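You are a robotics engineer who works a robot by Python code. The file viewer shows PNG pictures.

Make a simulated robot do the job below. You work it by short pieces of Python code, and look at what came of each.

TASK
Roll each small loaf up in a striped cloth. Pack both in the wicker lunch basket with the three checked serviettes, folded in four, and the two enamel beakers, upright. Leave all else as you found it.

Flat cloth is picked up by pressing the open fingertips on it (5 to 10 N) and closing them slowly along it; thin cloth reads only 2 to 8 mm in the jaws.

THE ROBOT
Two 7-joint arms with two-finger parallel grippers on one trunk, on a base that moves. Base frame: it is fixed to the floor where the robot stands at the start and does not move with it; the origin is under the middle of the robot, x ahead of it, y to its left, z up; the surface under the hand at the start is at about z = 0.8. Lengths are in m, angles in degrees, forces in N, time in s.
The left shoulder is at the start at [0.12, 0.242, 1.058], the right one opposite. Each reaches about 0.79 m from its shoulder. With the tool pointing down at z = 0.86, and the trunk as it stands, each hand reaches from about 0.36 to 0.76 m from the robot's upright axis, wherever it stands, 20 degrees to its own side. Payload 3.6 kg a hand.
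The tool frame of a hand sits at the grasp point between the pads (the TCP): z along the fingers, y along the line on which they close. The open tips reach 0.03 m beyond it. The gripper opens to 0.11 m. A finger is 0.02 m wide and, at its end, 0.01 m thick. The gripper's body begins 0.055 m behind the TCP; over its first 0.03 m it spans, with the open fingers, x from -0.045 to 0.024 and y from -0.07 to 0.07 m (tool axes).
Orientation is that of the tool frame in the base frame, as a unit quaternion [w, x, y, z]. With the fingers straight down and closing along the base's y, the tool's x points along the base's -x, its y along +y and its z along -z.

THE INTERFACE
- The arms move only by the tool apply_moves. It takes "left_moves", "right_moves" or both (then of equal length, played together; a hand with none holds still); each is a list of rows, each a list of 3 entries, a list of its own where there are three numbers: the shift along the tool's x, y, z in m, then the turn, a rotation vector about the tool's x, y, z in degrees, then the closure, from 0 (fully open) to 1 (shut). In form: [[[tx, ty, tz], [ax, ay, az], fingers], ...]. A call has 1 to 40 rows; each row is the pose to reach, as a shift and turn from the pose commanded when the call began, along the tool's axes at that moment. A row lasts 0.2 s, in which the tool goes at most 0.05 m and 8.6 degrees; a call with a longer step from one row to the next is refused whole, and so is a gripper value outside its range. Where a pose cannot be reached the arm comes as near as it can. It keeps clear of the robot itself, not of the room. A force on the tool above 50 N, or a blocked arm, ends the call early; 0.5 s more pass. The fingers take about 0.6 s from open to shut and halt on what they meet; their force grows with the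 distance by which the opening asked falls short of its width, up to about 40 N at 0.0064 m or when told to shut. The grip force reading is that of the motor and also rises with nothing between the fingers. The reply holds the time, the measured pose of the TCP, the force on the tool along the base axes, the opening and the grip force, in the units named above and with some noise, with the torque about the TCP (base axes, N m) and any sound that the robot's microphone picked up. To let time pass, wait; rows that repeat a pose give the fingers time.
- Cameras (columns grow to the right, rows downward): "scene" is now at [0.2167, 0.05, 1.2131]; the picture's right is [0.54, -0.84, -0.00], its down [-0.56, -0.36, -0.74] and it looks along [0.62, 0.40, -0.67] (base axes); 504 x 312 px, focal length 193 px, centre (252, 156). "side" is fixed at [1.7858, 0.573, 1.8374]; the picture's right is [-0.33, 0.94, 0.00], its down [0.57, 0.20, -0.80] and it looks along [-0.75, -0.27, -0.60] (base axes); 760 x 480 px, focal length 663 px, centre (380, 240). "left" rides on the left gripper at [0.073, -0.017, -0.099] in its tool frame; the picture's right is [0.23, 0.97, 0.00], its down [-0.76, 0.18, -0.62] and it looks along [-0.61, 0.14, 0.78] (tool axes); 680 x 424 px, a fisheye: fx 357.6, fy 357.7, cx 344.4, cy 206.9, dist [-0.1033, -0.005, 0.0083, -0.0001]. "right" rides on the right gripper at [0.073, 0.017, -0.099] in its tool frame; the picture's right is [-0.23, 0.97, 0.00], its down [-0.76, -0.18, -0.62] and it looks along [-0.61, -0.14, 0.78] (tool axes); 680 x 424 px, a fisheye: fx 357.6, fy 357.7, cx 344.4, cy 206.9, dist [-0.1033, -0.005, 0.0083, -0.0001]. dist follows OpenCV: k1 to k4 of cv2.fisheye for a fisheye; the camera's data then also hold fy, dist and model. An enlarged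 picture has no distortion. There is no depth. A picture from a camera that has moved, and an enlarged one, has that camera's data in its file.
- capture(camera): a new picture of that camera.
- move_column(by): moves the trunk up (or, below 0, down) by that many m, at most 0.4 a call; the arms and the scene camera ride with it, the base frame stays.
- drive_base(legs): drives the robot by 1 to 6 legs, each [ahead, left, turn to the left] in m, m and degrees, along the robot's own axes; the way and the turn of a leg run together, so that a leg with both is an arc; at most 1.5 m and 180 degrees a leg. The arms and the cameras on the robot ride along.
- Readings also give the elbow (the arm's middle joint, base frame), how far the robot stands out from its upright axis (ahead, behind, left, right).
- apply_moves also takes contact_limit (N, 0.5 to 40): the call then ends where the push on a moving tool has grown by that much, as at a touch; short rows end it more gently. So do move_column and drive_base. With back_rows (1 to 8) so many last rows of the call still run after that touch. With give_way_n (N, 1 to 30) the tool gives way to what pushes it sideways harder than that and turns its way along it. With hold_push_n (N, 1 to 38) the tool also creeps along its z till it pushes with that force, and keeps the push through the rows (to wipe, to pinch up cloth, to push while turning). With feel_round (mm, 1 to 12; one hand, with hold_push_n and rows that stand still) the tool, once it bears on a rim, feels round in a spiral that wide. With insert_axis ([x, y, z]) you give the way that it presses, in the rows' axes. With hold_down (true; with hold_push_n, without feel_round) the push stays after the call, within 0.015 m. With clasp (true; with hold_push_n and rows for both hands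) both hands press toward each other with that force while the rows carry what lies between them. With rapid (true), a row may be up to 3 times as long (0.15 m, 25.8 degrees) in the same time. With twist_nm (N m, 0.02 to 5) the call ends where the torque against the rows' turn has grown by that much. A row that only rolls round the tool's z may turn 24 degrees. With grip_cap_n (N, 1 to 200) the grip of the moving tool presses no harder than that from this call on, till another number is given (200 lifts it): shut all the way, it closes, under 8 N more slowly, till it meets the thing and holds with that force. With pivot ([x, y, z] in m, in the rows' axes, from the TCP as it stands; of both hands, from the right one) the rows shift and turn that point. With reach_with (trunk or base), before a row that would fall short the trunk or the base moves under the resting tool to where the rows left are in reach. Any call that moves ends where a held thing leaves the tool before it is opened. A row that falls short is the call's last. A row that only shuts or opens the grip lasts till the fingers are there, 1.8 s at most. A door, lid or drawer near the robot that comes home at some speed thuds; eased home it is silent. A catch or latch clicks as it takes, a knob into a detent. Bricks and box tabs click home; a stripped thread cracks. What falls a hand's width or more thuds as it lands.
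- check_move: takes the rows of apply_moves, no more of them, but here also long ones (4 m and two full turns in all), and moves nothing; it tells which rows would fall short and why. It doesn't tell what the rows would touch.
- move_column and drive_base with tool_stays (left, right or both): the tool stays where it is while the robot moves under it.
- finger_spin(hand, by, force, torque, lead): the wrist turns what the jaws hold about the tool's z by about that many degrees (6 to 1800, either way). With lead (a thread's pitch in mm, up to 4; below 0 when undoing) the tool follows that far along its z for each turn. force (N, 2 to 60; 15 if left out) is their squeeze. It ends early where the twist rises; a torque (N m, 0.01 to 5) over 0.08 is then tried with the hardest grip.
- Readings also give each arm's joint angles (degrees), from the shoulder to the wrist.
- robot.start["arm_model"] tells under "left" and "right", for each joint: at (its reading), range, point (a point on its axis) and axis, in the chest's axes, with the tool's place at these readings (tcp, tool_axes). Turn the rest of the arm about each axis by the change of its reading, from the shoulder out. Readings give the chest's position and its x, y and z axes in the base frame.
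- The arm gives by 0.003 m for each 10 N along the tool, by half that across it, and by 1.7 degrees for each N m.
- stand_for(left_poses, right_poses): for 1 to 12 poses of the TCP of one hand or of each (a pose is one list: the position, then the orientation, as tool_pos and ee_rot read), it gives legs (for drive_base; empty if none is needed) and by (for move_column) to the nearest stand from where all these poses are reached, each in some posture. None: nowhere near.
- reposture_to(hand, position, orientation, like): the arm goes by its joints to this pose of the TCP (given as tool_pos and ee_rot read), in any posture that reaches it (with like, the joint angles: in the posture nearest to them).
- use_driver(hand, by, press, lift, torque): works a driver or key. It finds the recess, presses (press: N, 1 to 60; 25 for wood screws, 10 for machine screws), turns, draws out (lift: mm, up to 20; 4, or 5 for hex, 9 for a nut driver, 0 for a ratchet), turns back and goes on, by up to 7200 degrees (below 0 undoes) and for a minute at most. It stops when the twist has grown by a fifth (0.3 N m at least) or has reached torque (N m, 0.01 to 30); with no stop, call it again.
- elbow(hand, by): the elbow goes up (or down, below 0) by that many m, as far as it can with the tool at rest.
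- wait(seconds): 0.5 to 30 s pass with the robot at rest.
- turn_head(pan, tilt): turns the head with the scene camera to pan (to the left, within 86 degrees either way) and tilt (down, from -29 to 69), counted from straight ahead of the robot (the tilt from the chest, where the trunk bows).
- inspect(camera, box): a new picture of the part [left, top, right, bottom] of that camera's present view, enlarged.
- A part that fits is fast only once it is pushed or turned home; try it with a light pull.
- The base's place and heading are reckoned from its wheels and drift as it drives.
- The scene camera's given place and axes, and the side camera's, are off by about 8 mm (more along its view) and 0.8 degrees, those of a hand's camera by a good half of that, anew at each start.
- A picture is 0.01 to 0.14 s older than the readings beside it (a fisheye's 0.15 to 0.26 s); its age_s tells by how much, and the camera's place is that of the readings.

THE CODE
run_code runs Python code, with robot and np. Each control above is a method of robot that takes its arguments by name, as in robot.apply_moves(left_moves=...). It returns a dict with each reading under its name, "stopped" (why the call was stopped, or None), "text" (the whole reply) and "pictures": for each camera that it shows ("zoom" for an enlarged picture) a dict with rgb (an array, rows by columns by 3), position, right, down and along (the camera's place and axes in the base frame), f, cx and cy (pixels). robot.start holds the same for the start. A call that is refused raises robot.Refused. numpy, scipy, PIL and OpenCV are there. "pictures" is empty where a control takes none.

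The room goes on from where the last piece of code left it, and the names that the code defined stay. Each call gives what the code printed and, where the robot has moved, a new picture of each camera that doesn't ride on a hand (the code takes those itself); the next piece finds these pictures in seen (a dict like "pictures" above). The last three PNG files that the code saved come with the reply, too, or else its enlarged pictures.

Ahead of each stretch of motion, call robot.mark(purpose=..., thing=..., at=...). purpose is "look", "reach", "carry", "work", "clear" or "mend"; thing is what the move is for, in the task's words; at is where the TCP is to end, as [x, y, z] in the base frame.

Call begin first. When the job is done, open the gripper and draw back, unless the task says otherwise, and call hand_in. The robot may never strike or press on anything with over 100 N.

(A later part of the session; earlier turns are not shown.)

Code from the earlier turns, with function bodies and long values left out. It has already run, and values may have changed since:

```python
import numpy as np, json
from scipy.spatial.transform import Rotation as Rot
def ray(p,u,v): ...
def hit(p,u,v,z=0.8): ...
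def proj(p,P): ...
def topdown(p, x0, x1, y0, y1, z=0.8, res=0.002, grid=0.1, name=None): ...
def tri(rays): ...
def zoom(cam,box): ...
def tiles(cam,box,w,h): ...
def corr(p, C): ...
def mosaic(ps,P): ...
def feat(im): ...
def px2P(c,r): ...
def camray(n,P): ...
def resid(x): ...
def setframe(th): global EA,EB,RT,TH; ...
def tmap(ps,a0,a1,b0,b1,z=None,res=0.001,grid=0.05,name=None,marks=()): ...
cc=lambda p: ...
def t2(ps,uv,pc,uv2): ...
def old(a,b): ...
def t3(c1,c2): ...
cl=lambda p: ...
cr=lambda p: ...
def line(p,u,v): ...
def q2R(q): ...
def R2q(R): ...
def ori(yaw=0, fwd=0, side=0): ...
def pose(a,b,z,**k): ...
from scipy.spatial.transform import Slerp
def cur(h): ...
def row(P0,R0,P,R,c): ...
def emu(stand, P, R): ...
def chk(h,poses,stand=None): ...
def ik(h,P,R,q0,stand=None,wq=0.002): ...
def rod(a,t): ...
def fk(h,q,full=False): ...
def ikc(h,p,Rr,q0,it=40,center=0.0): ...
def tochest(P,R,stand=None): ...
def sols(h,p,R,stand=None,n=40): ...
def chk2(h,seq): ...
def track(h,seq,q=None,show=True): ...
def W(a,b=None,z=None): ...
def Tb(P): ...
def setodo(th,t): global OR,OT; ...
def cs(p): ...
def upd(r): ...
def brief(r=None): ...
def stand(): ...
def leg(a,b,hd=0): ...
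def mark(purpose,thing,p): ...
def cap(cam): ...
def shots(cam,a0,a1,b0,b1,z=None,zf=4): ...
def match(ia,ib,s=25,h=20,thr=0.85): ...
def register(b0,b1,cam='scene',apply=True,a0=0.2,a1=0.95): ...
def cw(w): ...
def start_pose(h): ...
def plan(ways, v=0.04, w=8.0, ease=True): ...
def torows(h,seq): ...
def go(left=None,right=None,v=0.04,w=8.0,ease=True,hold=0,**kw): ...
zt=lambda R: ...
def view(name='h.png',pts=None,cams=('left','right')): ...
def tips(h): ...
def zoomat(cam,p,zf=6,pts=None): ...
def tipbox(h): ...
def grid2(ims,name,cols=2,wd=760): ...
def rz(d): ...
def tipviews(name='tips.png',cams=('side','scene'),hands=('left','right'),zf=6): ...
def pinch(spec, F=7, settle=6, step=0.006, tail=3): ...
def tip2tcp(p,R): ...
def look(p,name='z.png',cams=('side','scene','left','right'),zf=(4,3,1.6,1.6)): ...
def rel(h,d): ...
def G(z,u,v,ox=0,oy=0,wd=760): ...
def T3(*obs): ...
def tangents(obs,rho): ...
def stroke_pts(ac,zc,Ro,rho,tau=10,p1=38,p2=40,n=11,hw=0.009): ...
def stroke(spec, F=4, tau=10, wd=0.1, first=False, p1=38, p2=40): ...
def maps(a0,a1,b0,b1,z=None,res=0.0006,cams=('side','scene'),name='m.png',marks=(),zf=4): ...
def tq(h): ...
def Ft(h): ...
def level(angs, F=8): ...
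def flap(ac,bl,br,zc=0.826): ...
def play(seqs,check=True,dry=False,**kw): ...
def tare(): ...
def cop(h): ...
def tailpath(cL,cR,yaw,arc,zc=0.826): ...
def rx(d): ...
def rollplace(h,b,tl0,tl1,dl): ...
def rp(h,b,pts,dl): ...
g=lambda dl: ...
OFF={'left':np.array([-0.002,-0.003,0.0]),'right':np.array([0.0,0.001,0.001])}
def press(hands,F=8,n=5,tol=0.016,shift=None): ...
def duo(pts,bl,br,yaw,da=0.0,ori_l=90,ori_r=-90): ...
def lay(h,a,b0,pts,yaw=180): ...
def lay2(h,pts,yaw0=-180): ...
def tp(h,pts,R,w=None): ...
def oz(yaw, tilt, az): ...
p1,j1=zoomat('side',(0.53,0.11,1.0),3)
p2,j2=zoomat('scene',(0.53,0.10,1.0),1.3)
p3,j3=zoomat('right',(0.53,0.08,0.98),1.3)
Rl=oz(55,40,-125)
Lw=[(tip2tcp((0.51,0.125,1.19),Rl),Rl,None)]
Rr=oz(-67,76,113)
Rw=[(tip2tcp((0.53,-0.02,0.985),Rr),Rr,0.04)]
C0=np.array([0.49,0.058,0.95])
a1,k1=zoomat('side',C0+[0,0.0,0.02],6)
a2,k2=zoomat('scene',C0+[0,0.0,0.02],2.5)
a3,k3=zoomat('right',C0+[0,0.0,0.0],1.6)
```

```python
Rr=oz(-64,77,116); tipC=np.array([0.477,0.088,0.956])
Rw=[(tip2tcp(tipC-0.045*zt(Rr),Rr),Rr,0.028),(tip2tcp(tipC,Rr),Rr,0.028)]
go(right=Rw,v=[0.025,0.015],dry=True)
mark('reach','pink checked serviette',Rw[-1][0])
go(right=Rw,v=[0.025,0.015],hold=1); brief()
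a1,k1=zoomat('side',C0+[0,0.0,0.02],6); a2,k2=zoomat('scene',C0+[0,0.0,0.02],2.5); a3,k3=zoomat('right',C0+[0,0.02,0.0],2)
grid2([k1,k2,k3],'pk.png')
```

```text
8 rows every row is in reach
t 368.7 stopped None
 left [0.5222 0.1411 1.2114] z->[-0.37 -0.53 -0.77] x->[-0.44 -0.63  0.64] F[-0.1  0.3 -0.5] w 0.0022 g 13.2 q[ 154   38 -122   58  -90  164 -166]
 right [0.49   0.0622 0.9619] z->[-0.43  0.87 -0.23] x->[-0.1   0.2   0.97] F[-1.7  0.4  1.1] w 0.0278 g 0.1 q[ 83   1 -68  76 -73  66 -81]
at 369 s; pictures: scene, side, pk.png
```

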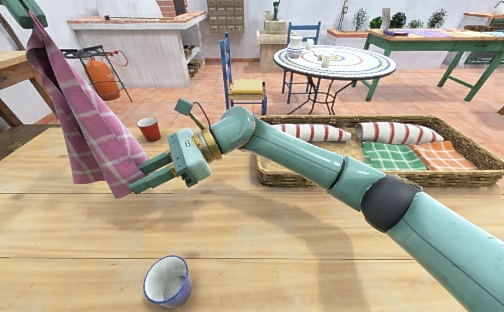

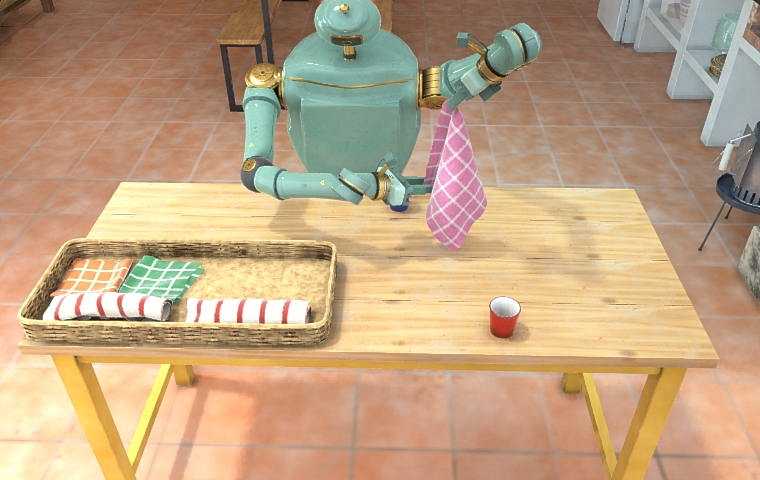

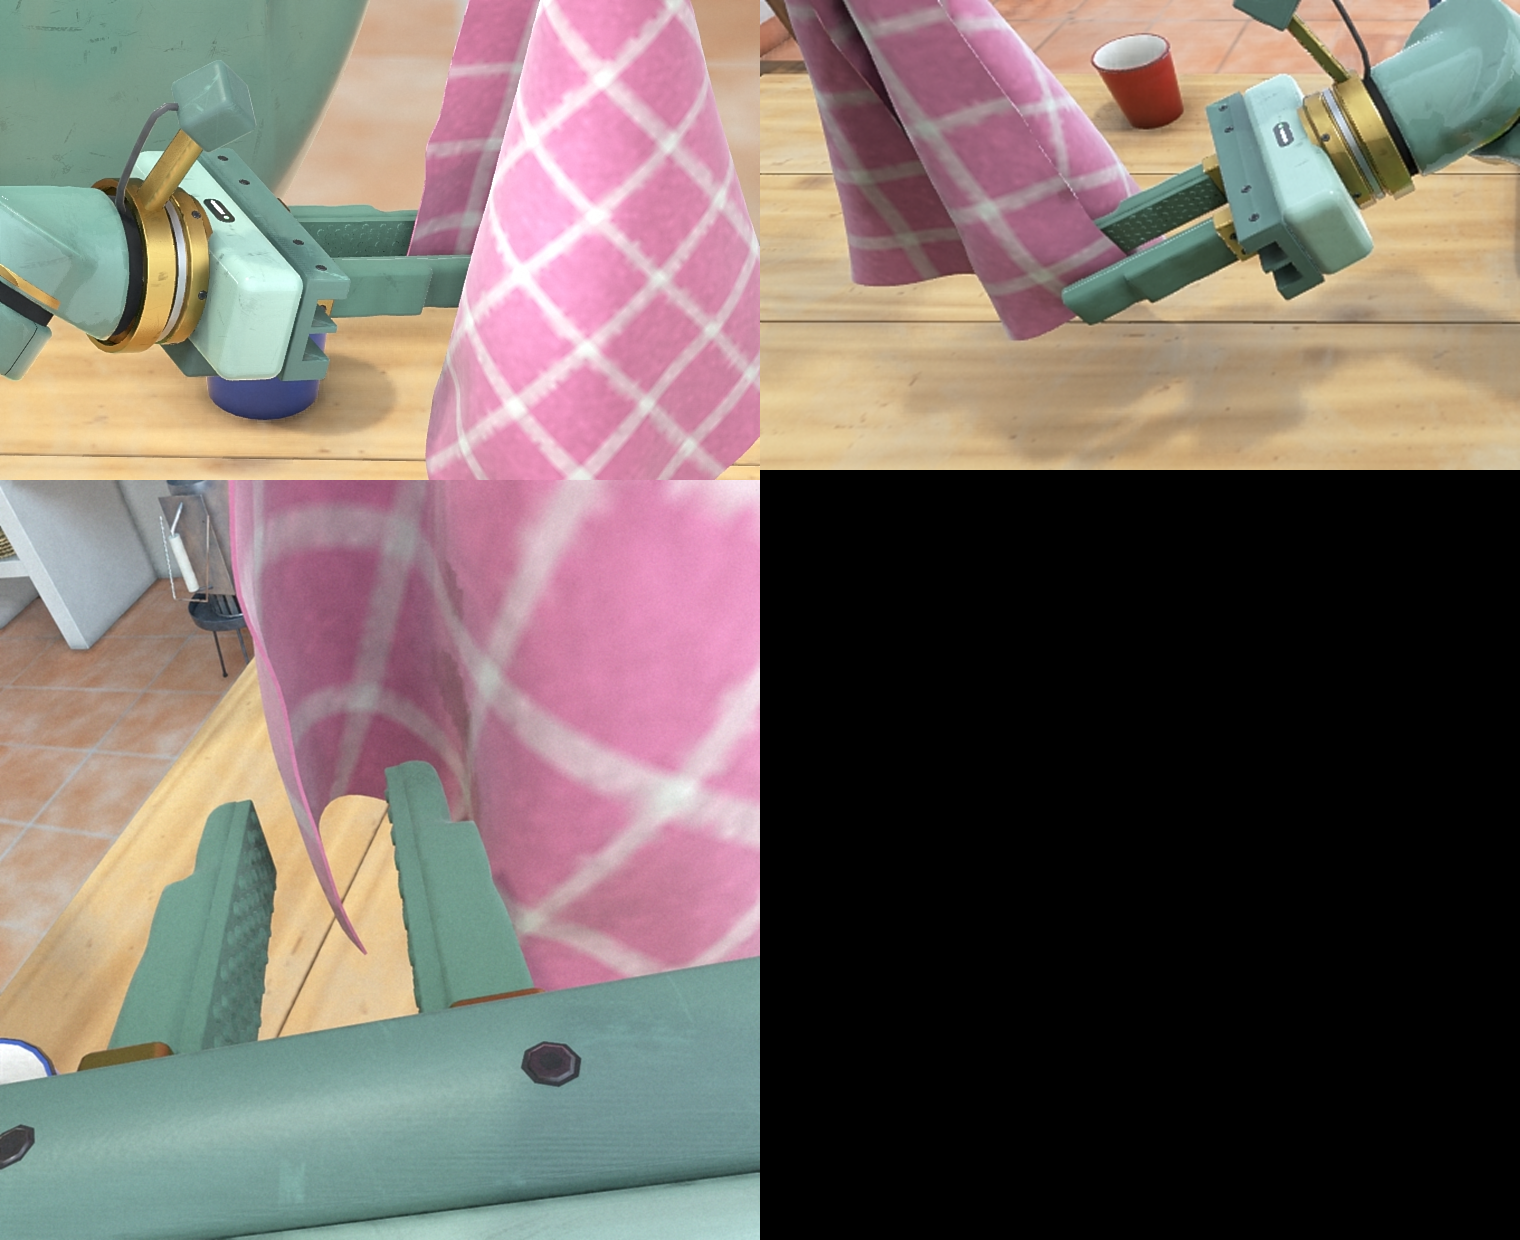

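```python
go(right=[(None if False else rel('right',(0,0,0)),None,0.0)],ease=False,hold=2); brief()
def tipT(h): P,R=cur(h); return Tb(P)+0.03*zt(R)+OFF[h]
print(tipT('left'),tipT('right'),np.linalg.norm(tipT('left')-tipT('right')))
def sl(Ra,Rb,f): return Slerp([0,1],Rot.from_matrix([Ra,Rb]))([f]).as_matrix()[0]
tl,tr=tipT('left'),tipT('right'); m0=(tl+tr)/2; d0=(tl-tr); L0=np.linalg.norm(d0); d0/=L0
m1=np.array([0.62,0.047,1.125]); d1=np.array([0,1.,0])
Rl0,Rr0=start_pose('left')[1],start_pose('right')[1]
def hp(yaw,inw,fwd):
    # closing along a, fingers leaning inward by inw in the cloth's plane, then the plane leans forward by fwd
    s=-1 if yaw>0 else 1
    return RT@Rot.from_euler('y',-fwd,degrees=True).as_matrix()@RT.T@ori(yaw,0,s*inw)
Rl1,Rr1=hp(90,50,15),hp(-90,8,22)
Lw=[];Rw=[]
for f in (0.25,0.5,0.75,1):
    an=np.arccos(d0@d1); d=(np.sin((1-f)*an)*d0+np.sin(f*an)*d1)/np.sin(an); m=m0+(m1-m0)*f+np.array([0,0,0.012*np.sin(np.pi*f)]); Lh=(L0-0.004)/2
    A=sl(Rl0,Rl1,f);B=sl(Rr0,Rr1,f)
    Lw.append((tip2tcp(m+Lh*d,A)-OFF['left'],A,None));Rw.append((tip2tcp(m-Lh*d,B)-OFF['right'],B,None))
track('left',[(None,p,R) for p,R,w in Lw]); track('right',[(None,p,R) for p,R,w in Rw])
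go(left=Lw,right=Rw,v=0.028,w=7,dry=True)
```

```text
t 369.6 stopped None
 left [0.5222 0.1411 1.2114] z->[-0.37 -0.53 -0.77] x->[-0.44 -0.63  0.64] F[ 0.1  0.1 -0.7] w 0.0022 g 13.3 q[ 154   38 -122   58  -90  164 -166]
 right [0.4898 0.0623 0.9623] z->[-0.43  0.88 -0.23] x->[-0.1   0.2   0.97] F[-1.7  0.2  1. ] w 0.0018 g 40.2 q[ 83   1 -68  76 -73  66 -81]
[0.50814684 0.11827104 1.18844895] [0.4769222  0.08959424 0.95652156] 0.23577034012288633
   [0.55 0.17 1.22] [ 152.   40. -119.   50.  -89.  160. -161.] err 0.001 elbow [0.23 0.37 1.23]
   [0.57 0.19 1.21] [ 145.   44. -107.   48.  -88.  149. -147.] err 0.001 elbow [0.23 0.39 1.21]
   [0.6  0.2  1.18] [ 136.   50.  -92.   54.  -85.  131. -128.] err 0.000 elbow [0.23 0.41 1.17]
   [0.62 0.19 1.14] [ 124.   56.  -79.   65.  -82.  112. -111.] err 0.000 elbow [0.21 0.43 1.13]
   [0.52 0.01 1.01] [102.  11. -76.  86. -77.  63. -61.] err 0.000 elbow [ 0.56 -0.26  1.04]
   [ 0.55 -0.03  1.06] [118.  14. -81.  85. -86.  74. -52.] err 0.000 elbow [ 0.55 -0.27  1.13]
   [ 0.58 -0.06  1.11] [130.   9. -84.  77. -97.  91. -53.] err 0.000 elbow [ 0.53 -0.25  1.19]
   [ 0.61 -0.07  1.15] [ 141.   -1.  -92.   60. -108.  106.  -63.] err 0.000 elbow [ 0.49 -0.21  1.24]
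13 rows every row is in reach
at 370 s; pictures: scene, side
```

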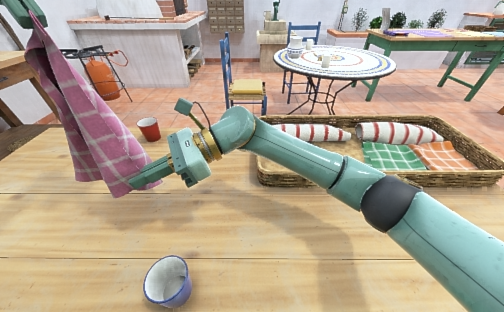

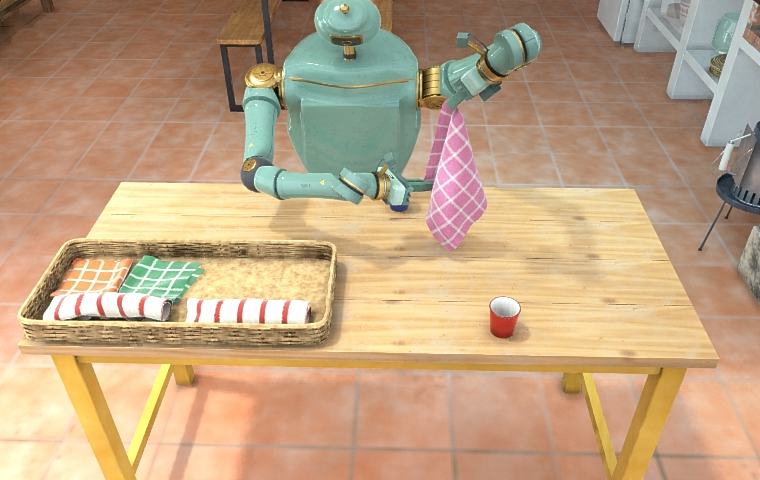

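```python
mark('work','pink checked serviette',Rw[-1][0])
go(left=Lw,right=Rw,v=0.028,w=7,hold=2); brief()
print(tipT('left'),tipT('right'),np.linalg.norm(tipT('left')-tipT('right')))
p1,j1=zoomat('side',(0.62,0.05,0.99),3); p2,j2=zoomat('scene',(0.62,0.05,0.98),1.6); p3,j3=zoomat('side',(0.62,0.15,1.09),8); p4,j4=zoomat('scene',(0.62,0.15,1.09),4)
grid2([j1,j2,j3,j4],'pk.png')
```

```text
t 373.0 stopped None
 left [0.619  0.192  1.1419] z->[ 0.16 -0.77 -0.62] x->[-0.19 -0.64  0.74] F[ 0.1 -2.8 -0.2] w 0.0022 g 13.3 q[ 137   56 -101   65  -67  105 -113]
 right [ 0.6094 -0.0733  1.1515] z->[ 0.37  0.14 -0.92] x->[-0.06  0.99  0.13] F[ 0.4  2.4 -0.1] w 0.0018 g 40.0 q[ 144   -2  -97   59 -100  102  -62]
[0.62096421 0.16201741 1.12329608] [ 0.62046876 -0.06815885  1.12490565] 0.2301824272321103
at 375 s; pictures: scene, side, pk.png
```

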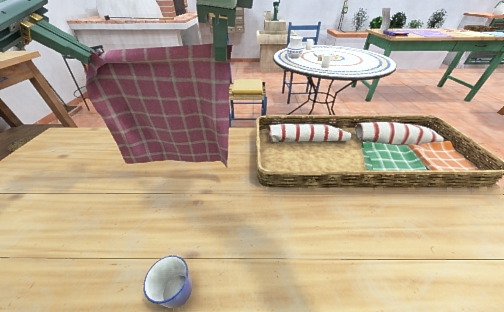

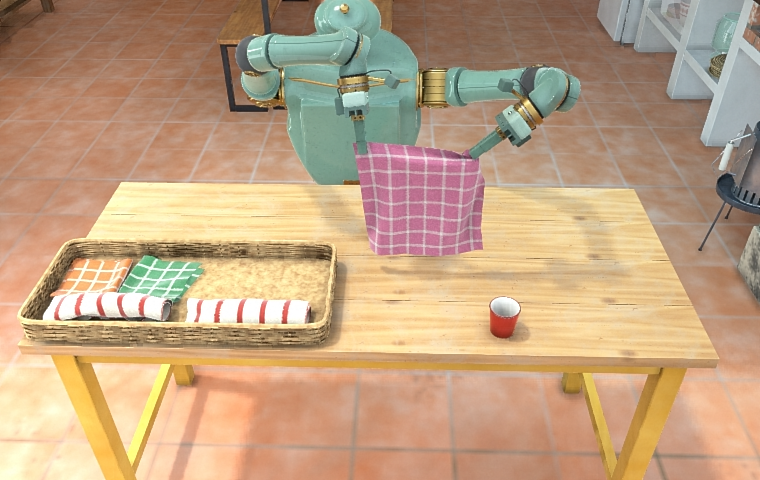

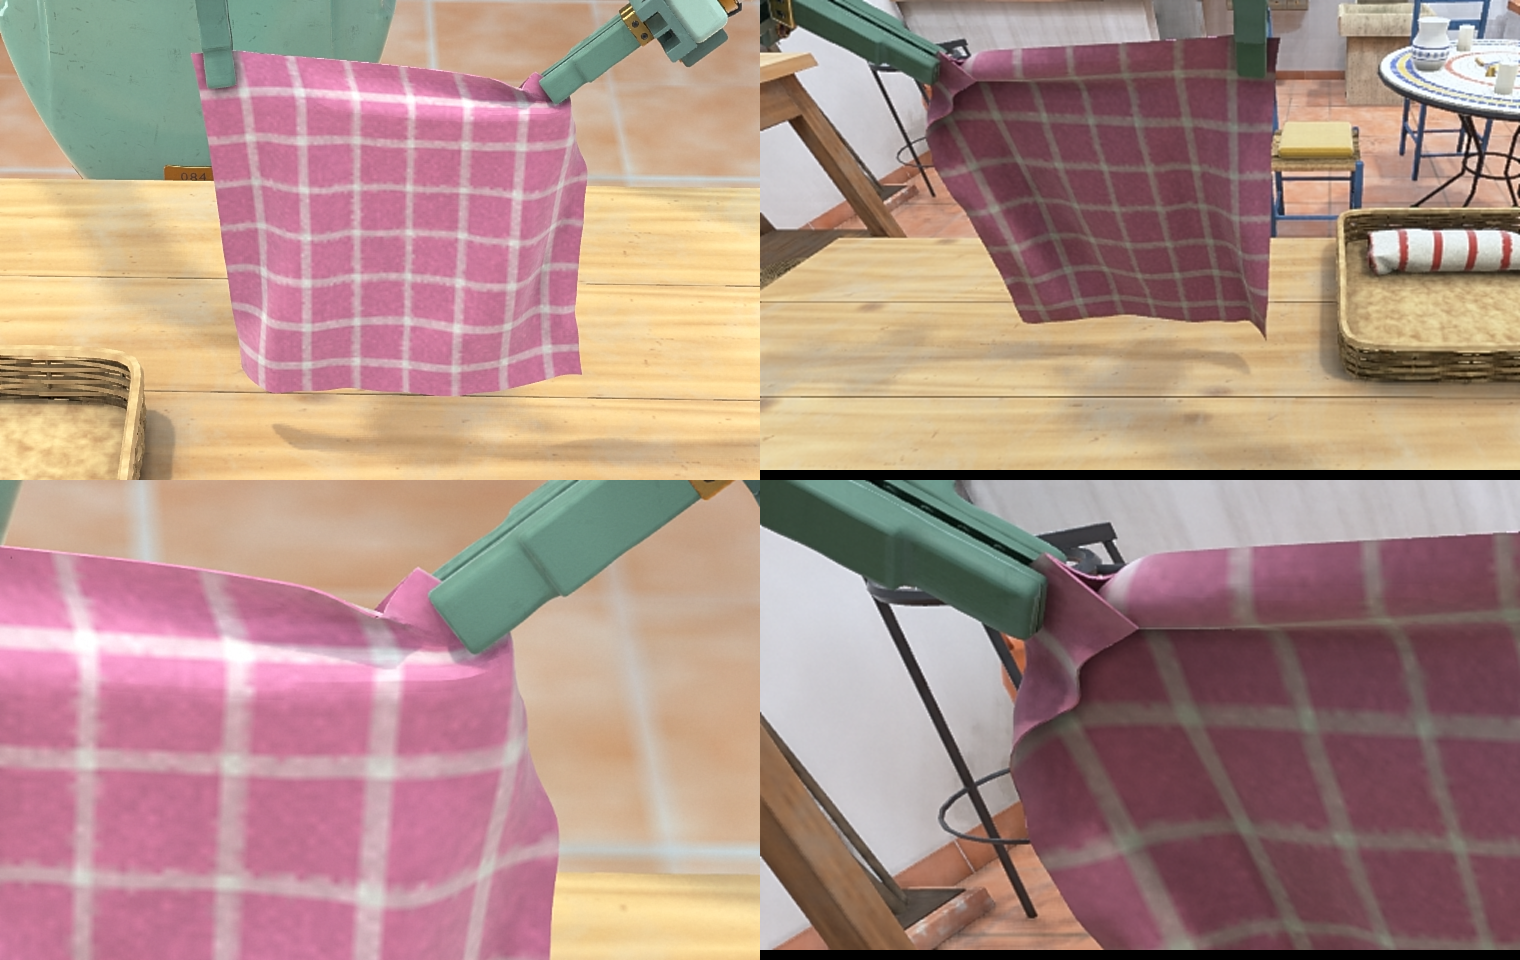

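```python
def pair(pts,gap=0.2262,dl=(0,0,0)):
    # pts: (a, b_right, z, fwd_left, fwd_right, inward_left)
    L=[];R_=[]
    for a,b,z,fl,fr,il in pts:
        A=hp(90,il,fl);B=hp(-90,8,fr)
        L.append((tip2tcp(np.array((a,b+gap,z))+dl,A)-OFF['left'],A,None));R_.append((tip2tcp((a,b,z),B)-OFF['right'],B,None))
    return L,R_
pts=[(0.70,-0.066,1.10,25,33,50),(0.685,-0.063,1.068,25,31,50),(0.63,-0.051,1.045,22,26,50),(0.55,-0.042,1.022,18,20,48)]
L,R_=pair(pts)
go(left=L,right=R_,v=0.02,dry=True)
mark('work','pink checked serviette',R_[-1][0])
go(left=L,right=R_,v=[0.025,0.016,0.018,0.02],w=5); brief()
p1,j1=zoomat('side',(0.62,0.08,0.90),3.5); p2,j2=zoomat('scene',(0.60,0.07,0.90),1.8)
grid2([j1,j2],'pk.png')
maps(0.52,0.74,-0.12,0.28,z=0.803,cams=('side',),zf=5,res=0.0004,name='m2.png')
```

```text
14 rows every row is in reach
t 378.4 stopped None
 left [0.5469 0.2138 1.0391] z->[ 0.2  -0.74 -0.64] x->[-0.23 -0.67  0.71] F[ 0.3 -0.4 -0.2] w 0.0022 g 12.9 q[ 129   78  -99   95  -68   89 -108]
 right [ 0.5406 -0.0472  1.0483] z->[ 0.34  0.14 -0.93] x->[-0.05  0.99  0.13] F[ 0.1 -0.   0.2] w 0.0018 g 40.0 q[ 138    2  -96   86 -105   92  -35]
at 379 s; pictures: scene, side, pk.png, m2.png
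```

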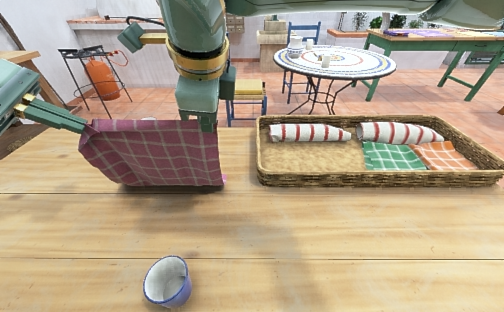

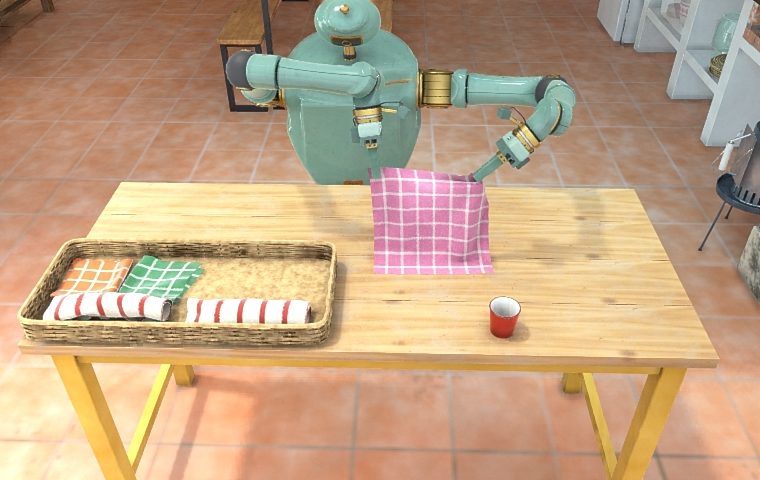

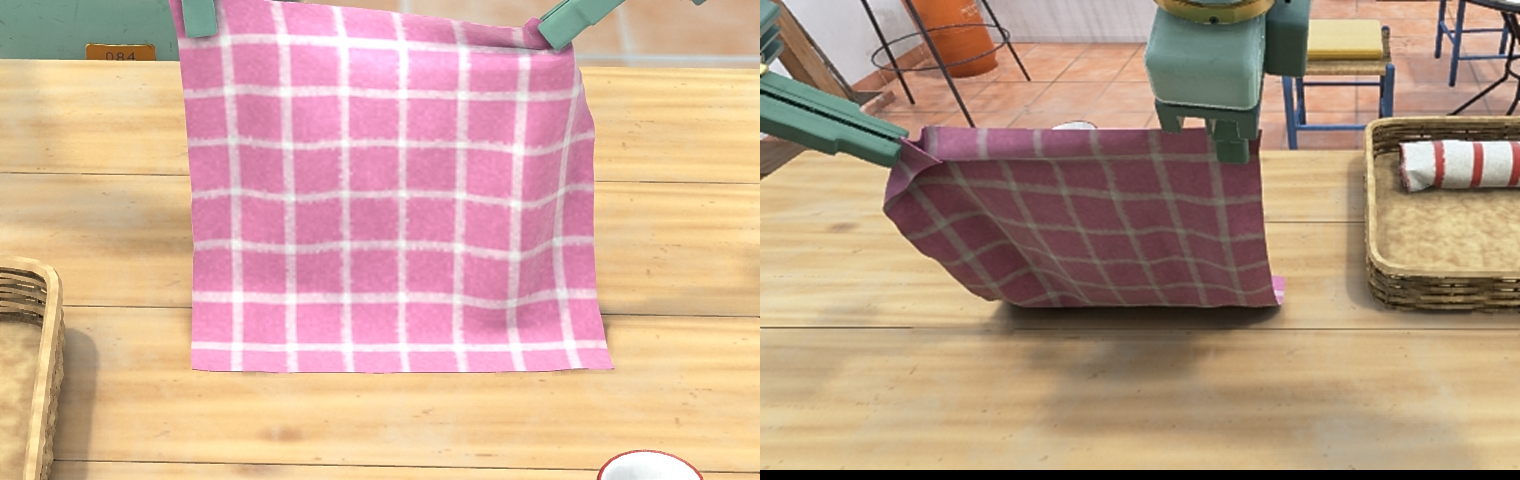

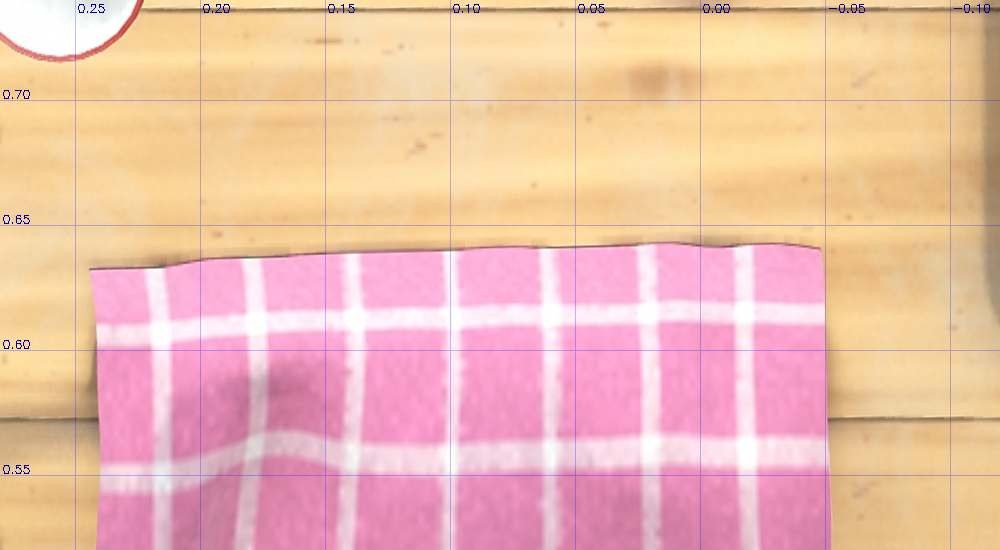

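```python
pts=[(0.487,-0.062,1.014,12,14,46),(0.452,-0.066,0.98,6,7,44),(0.438,-0.066,0.942,-3,-3,42)]
L,R_=pair(pts)
go(left=L,right=R_,v=0.02,dry=True)
mark('work','pink checked serviette',R_[-1][0])
go(left=L,right=R_,v=0.02,w=5); brief()
p1,j1=zoomat('side',(0.50,0.06,0.86),3.8); p2,j2=zoomat('scene',(0.47,0.06,0.87),1.6)
grid2([j1,j2],'pk.png')
maps(0.40,0.64,-0.12,0.28,z=0.803,cams=('side',),zf=5,res=0.0004,name='m2.png')
```

```text
9 rows every row is in reach
t 381.7 stopped None
 left [0.442  0.1871 0.9625] z->[-0.04 -0.67 -0.74] x->[ 0.04 -0.74  0.67] F[ 0.1 -1.3 -0.2] w 0.0022 g 13.4 q[ 124   88 -100  116  -76   95  -91]
 right [ 0.4401 -0.0715  0.9704] z->[-0.05  0.14 -0.99] x->[0.   0.99 0.14] F[-0.7  1.2  0.3] w 0.0018 g 39.8 q[127   8 -93 102 -95  93 -26]
at 382 s; pictures: scene, side, pk.png, m2.png
```

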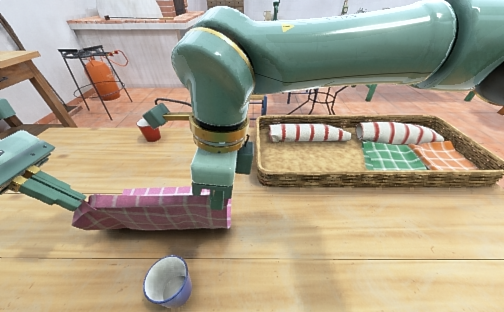

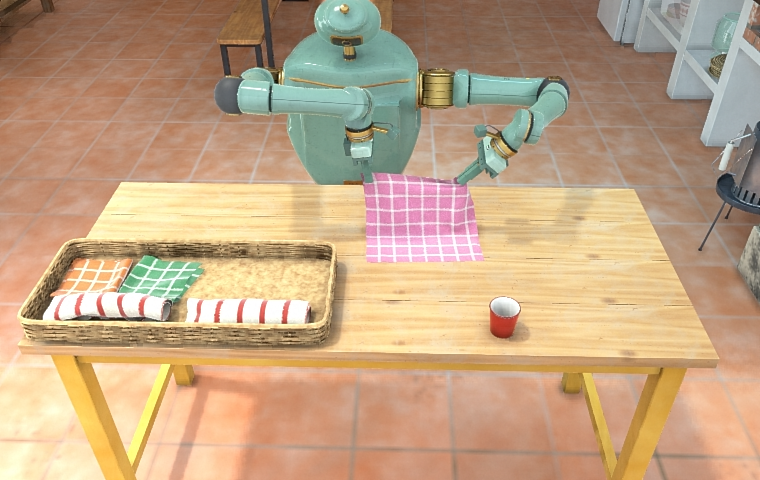

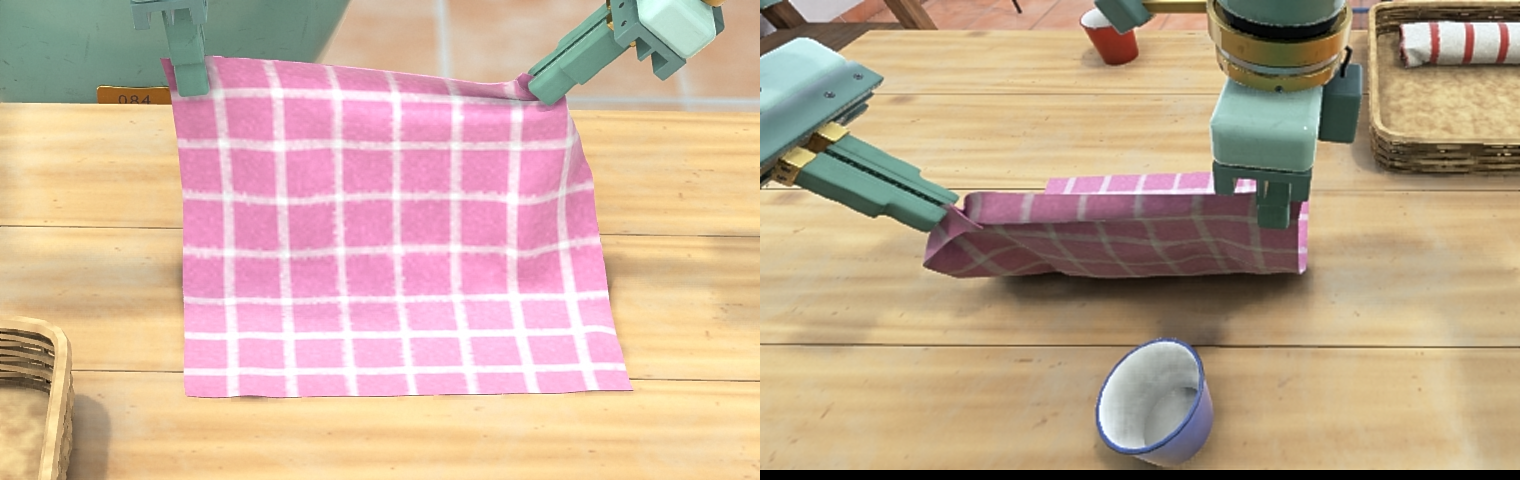

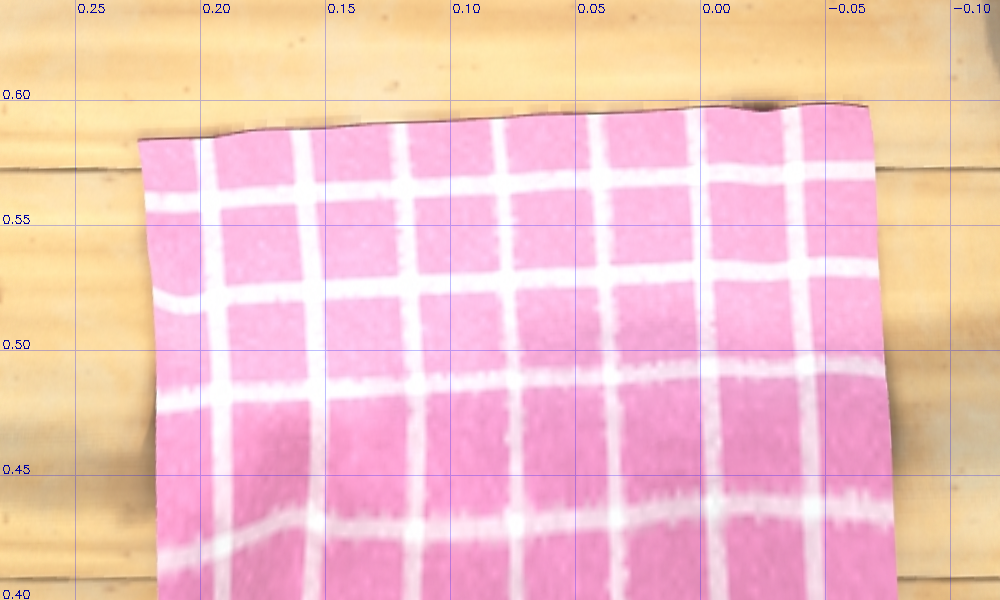

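```python
L=[];R_=[]
for a,b,z,t,il,da in [(0.467,-0.062,0.915,-10,42,-0.003),(0.51,-0.056,0.878,-18,41,-0.006),(0.548,-0.052,0.841,-23,40,-0.009),(0.566,-0.050,0.819,-25,40,-0.010)]:
    l,r_=pair([(a,b,z,t,t,il)],gap=0.2245,dl=np.array([da,0,0.001])); L+=l;R_+=r_
go(left=L,right=R_,v=0.02,dry=True)
mark('work','pink checked serviette',R_[-1][0])
go(left=L,right=R_,v=0.018,w=5,hold=1); brief()
p1,j1=zoomat('side',(0.53,0.08,0.82),4.2); p2,j2=zoomat('scene',(0.52,0.08,0.82),2.2); p3,j3=zoomat('left',(0.56,0.17,0.81),1.3); p4,j4=zoomat('right',(0.57,-0.04,0.81),1.3)
grid2([j1,j2,j3,j4],'pk.png')
maps(0.40,0.64,-0.12,0.28,z=0.804,cams=('side','scene'),zf=4,res=0.0005,name='m2.png')
```

```text
11 rows every row is in reach
t 385.0 stopped None
 left [0.5683 0.2011 0.8389] z->[-0.33 -0.64 -0.69] x->[ 0.27 -0.77  0.58] F[ 0.2 -0.5 -0.1] w 0.0022 g 13.2 q[ 107   53 -110   65  -72  109 -113]
 right [ 0.579  -0.0554  0.8451] z->[-0.42  0.14 -0.9 ] x->[0.06 0.99 0.13] F[-1.1  1.1  0.3] w 0.0018 g 40.2 q[ 107  -16 -109   30  -88  114  -83]
at 385 s; pictures: scene, side, pk.png, m2.png
```

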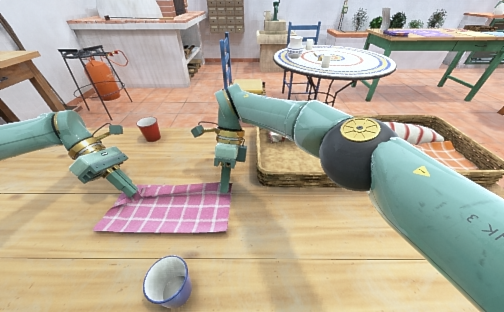

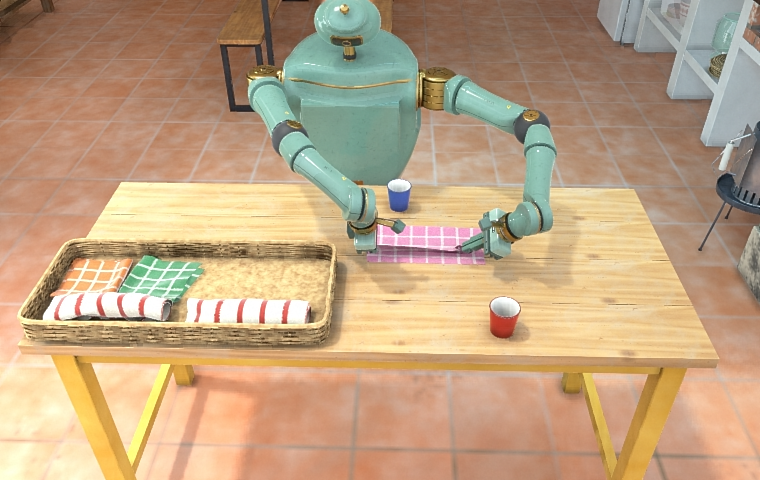

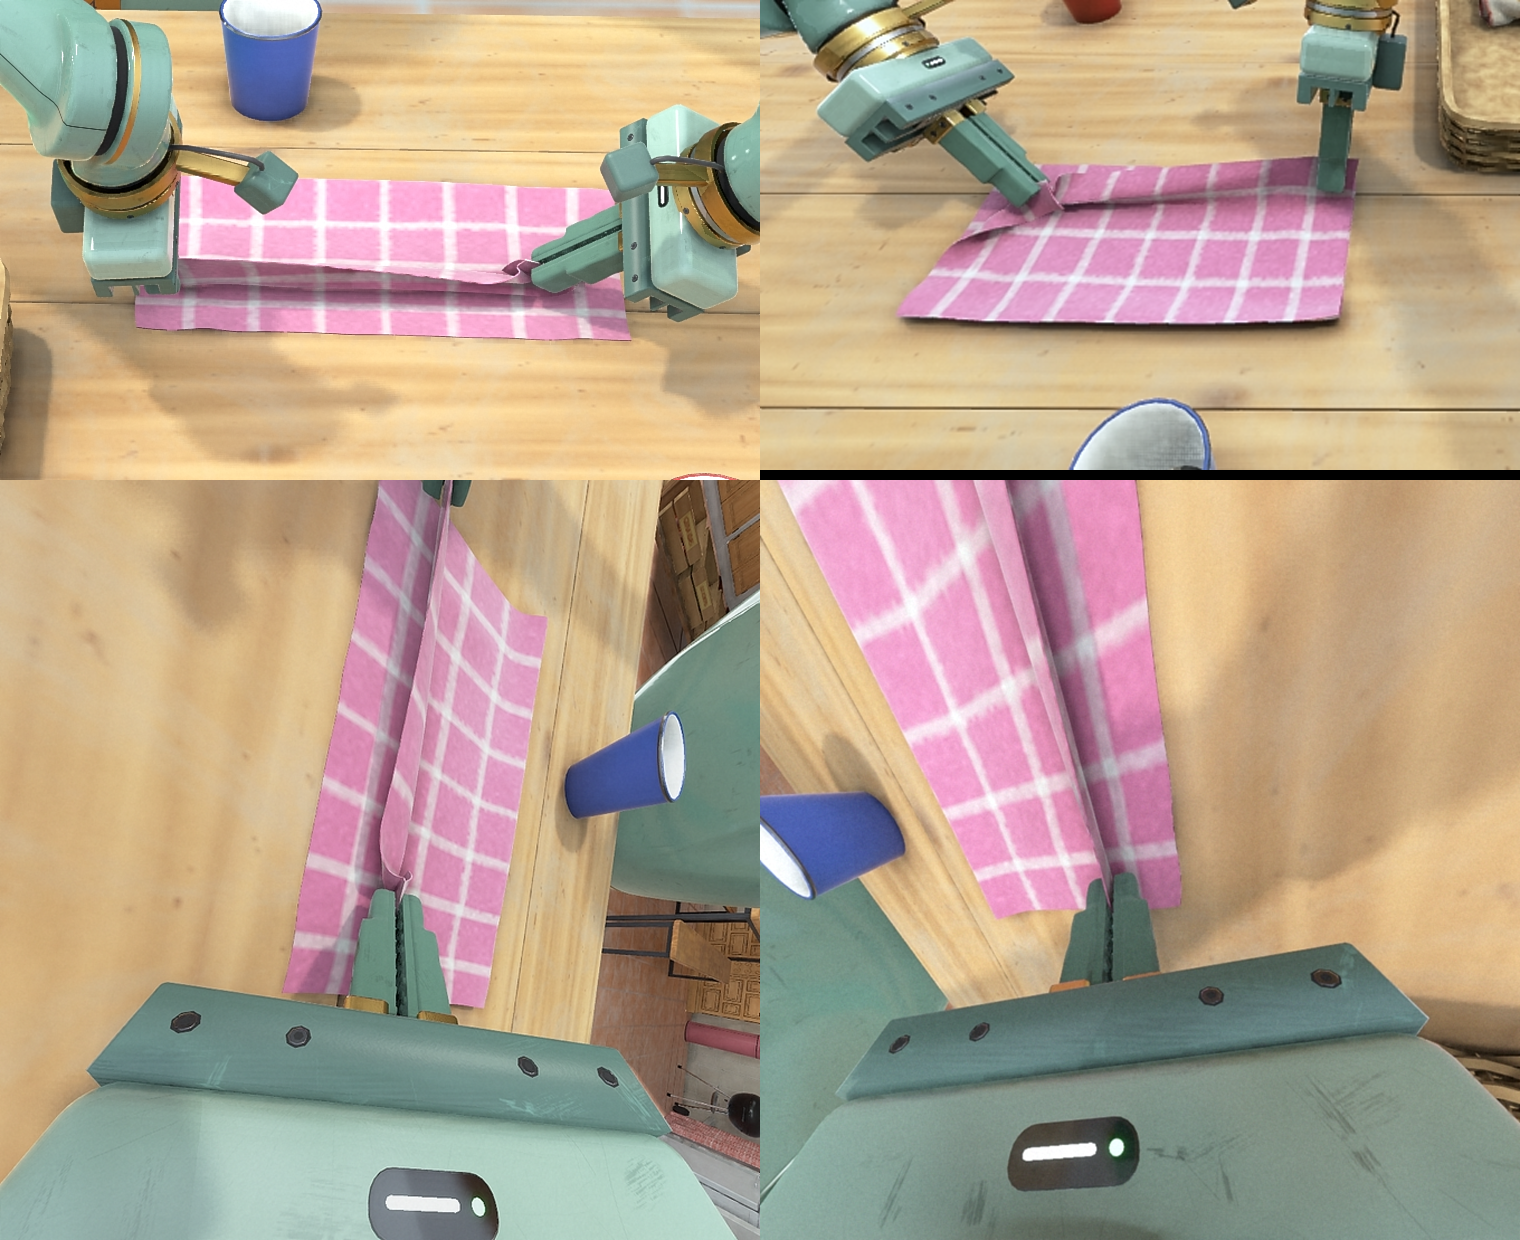

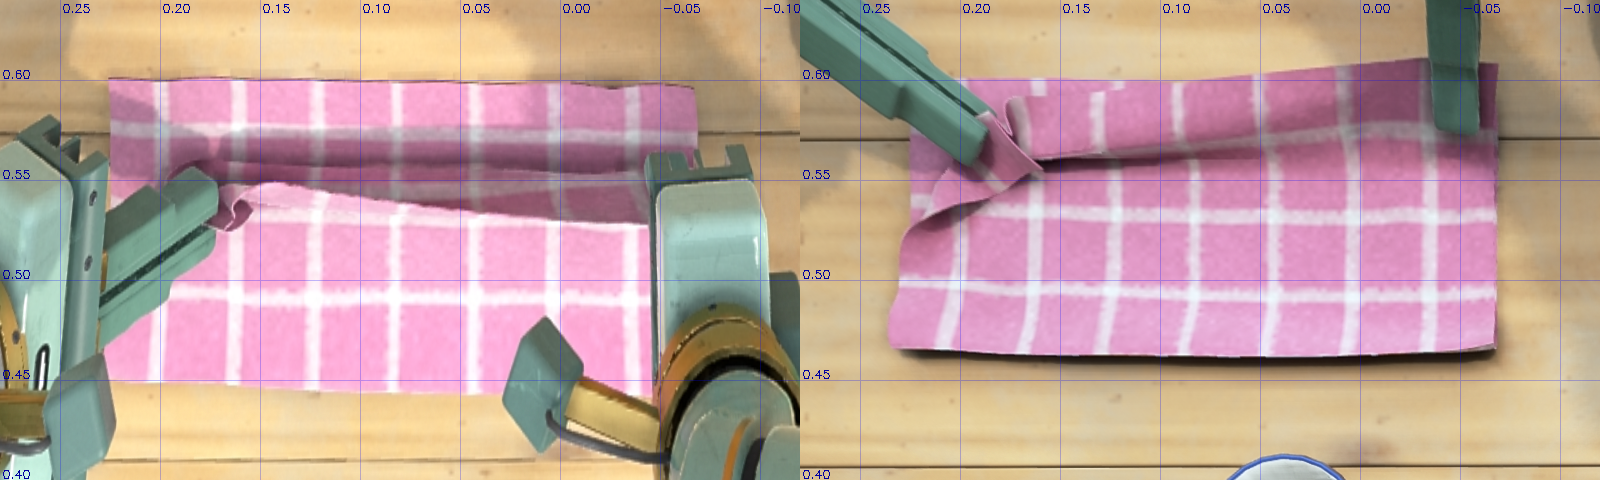

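```python
mark('clear','pink checked serviette',(0.56,-0.03,0.91))
go(left=[(rel('left',(0.010,0.004,0.003)),None,0.03)],right=[(rel('right',(0.008,0,0.004)),None,0.03)],ease=False,hold=1)
Lw=[(rel('left',(0.025,0.03,0.022)),hp(90,38,-20),0.03),((0.60,0.27,0.915),hp(90,25,-5),0.03)]
Rw=[(rel('right',(0.014,-0.006,0.035)),hp(-90,8,-18),0.03),((0.55,-0.07,0.925),ori(-120,0,4),0.04)]
go(left=Lw,right=Rw,v=[0.02,0.035]); brief()
p1,j1=zoomat('side',(0.53,0.08,0.82),4.8); p2,j2=zoomat('scene',(0.53,0.08,0.82),2.6); p3,j3=zoomat('left',(0.56,0.19,0.81),1.8); p4,j4=zoomat('side',(0.56,0.19,0.81),10)
grid2([j1,j2,j3,j4],'pk.png')
maps(0.40,0.64,-0.12,0.28,z=0.804,cams=('side','scene'),zf=4,res=0.0005,name='m2.png')
```

```text
t 388.0 stopped None
 left [0.6001 0.2704 0.9128] z->[-0.08 -0.42 -0.9 ] x->[ 0.04 -0.91  0.42] F[-0.  -0.1 -0.4] w 0.0301 g 0.1 q[ 122   58 -111   68  -88  106 -116]
 right [ 0.5504 -0.0705  0.9254] z->[ 0.01  0.07 -1.  ] x->[0.5  0.87 0.07] F[-0.1  0.1  0.5] w 0.0398 g 0.1 q[ 124    1 -103   79  -97   92  -14]
at 388 s; pictures: scene, side, pk.png, m2.png
```

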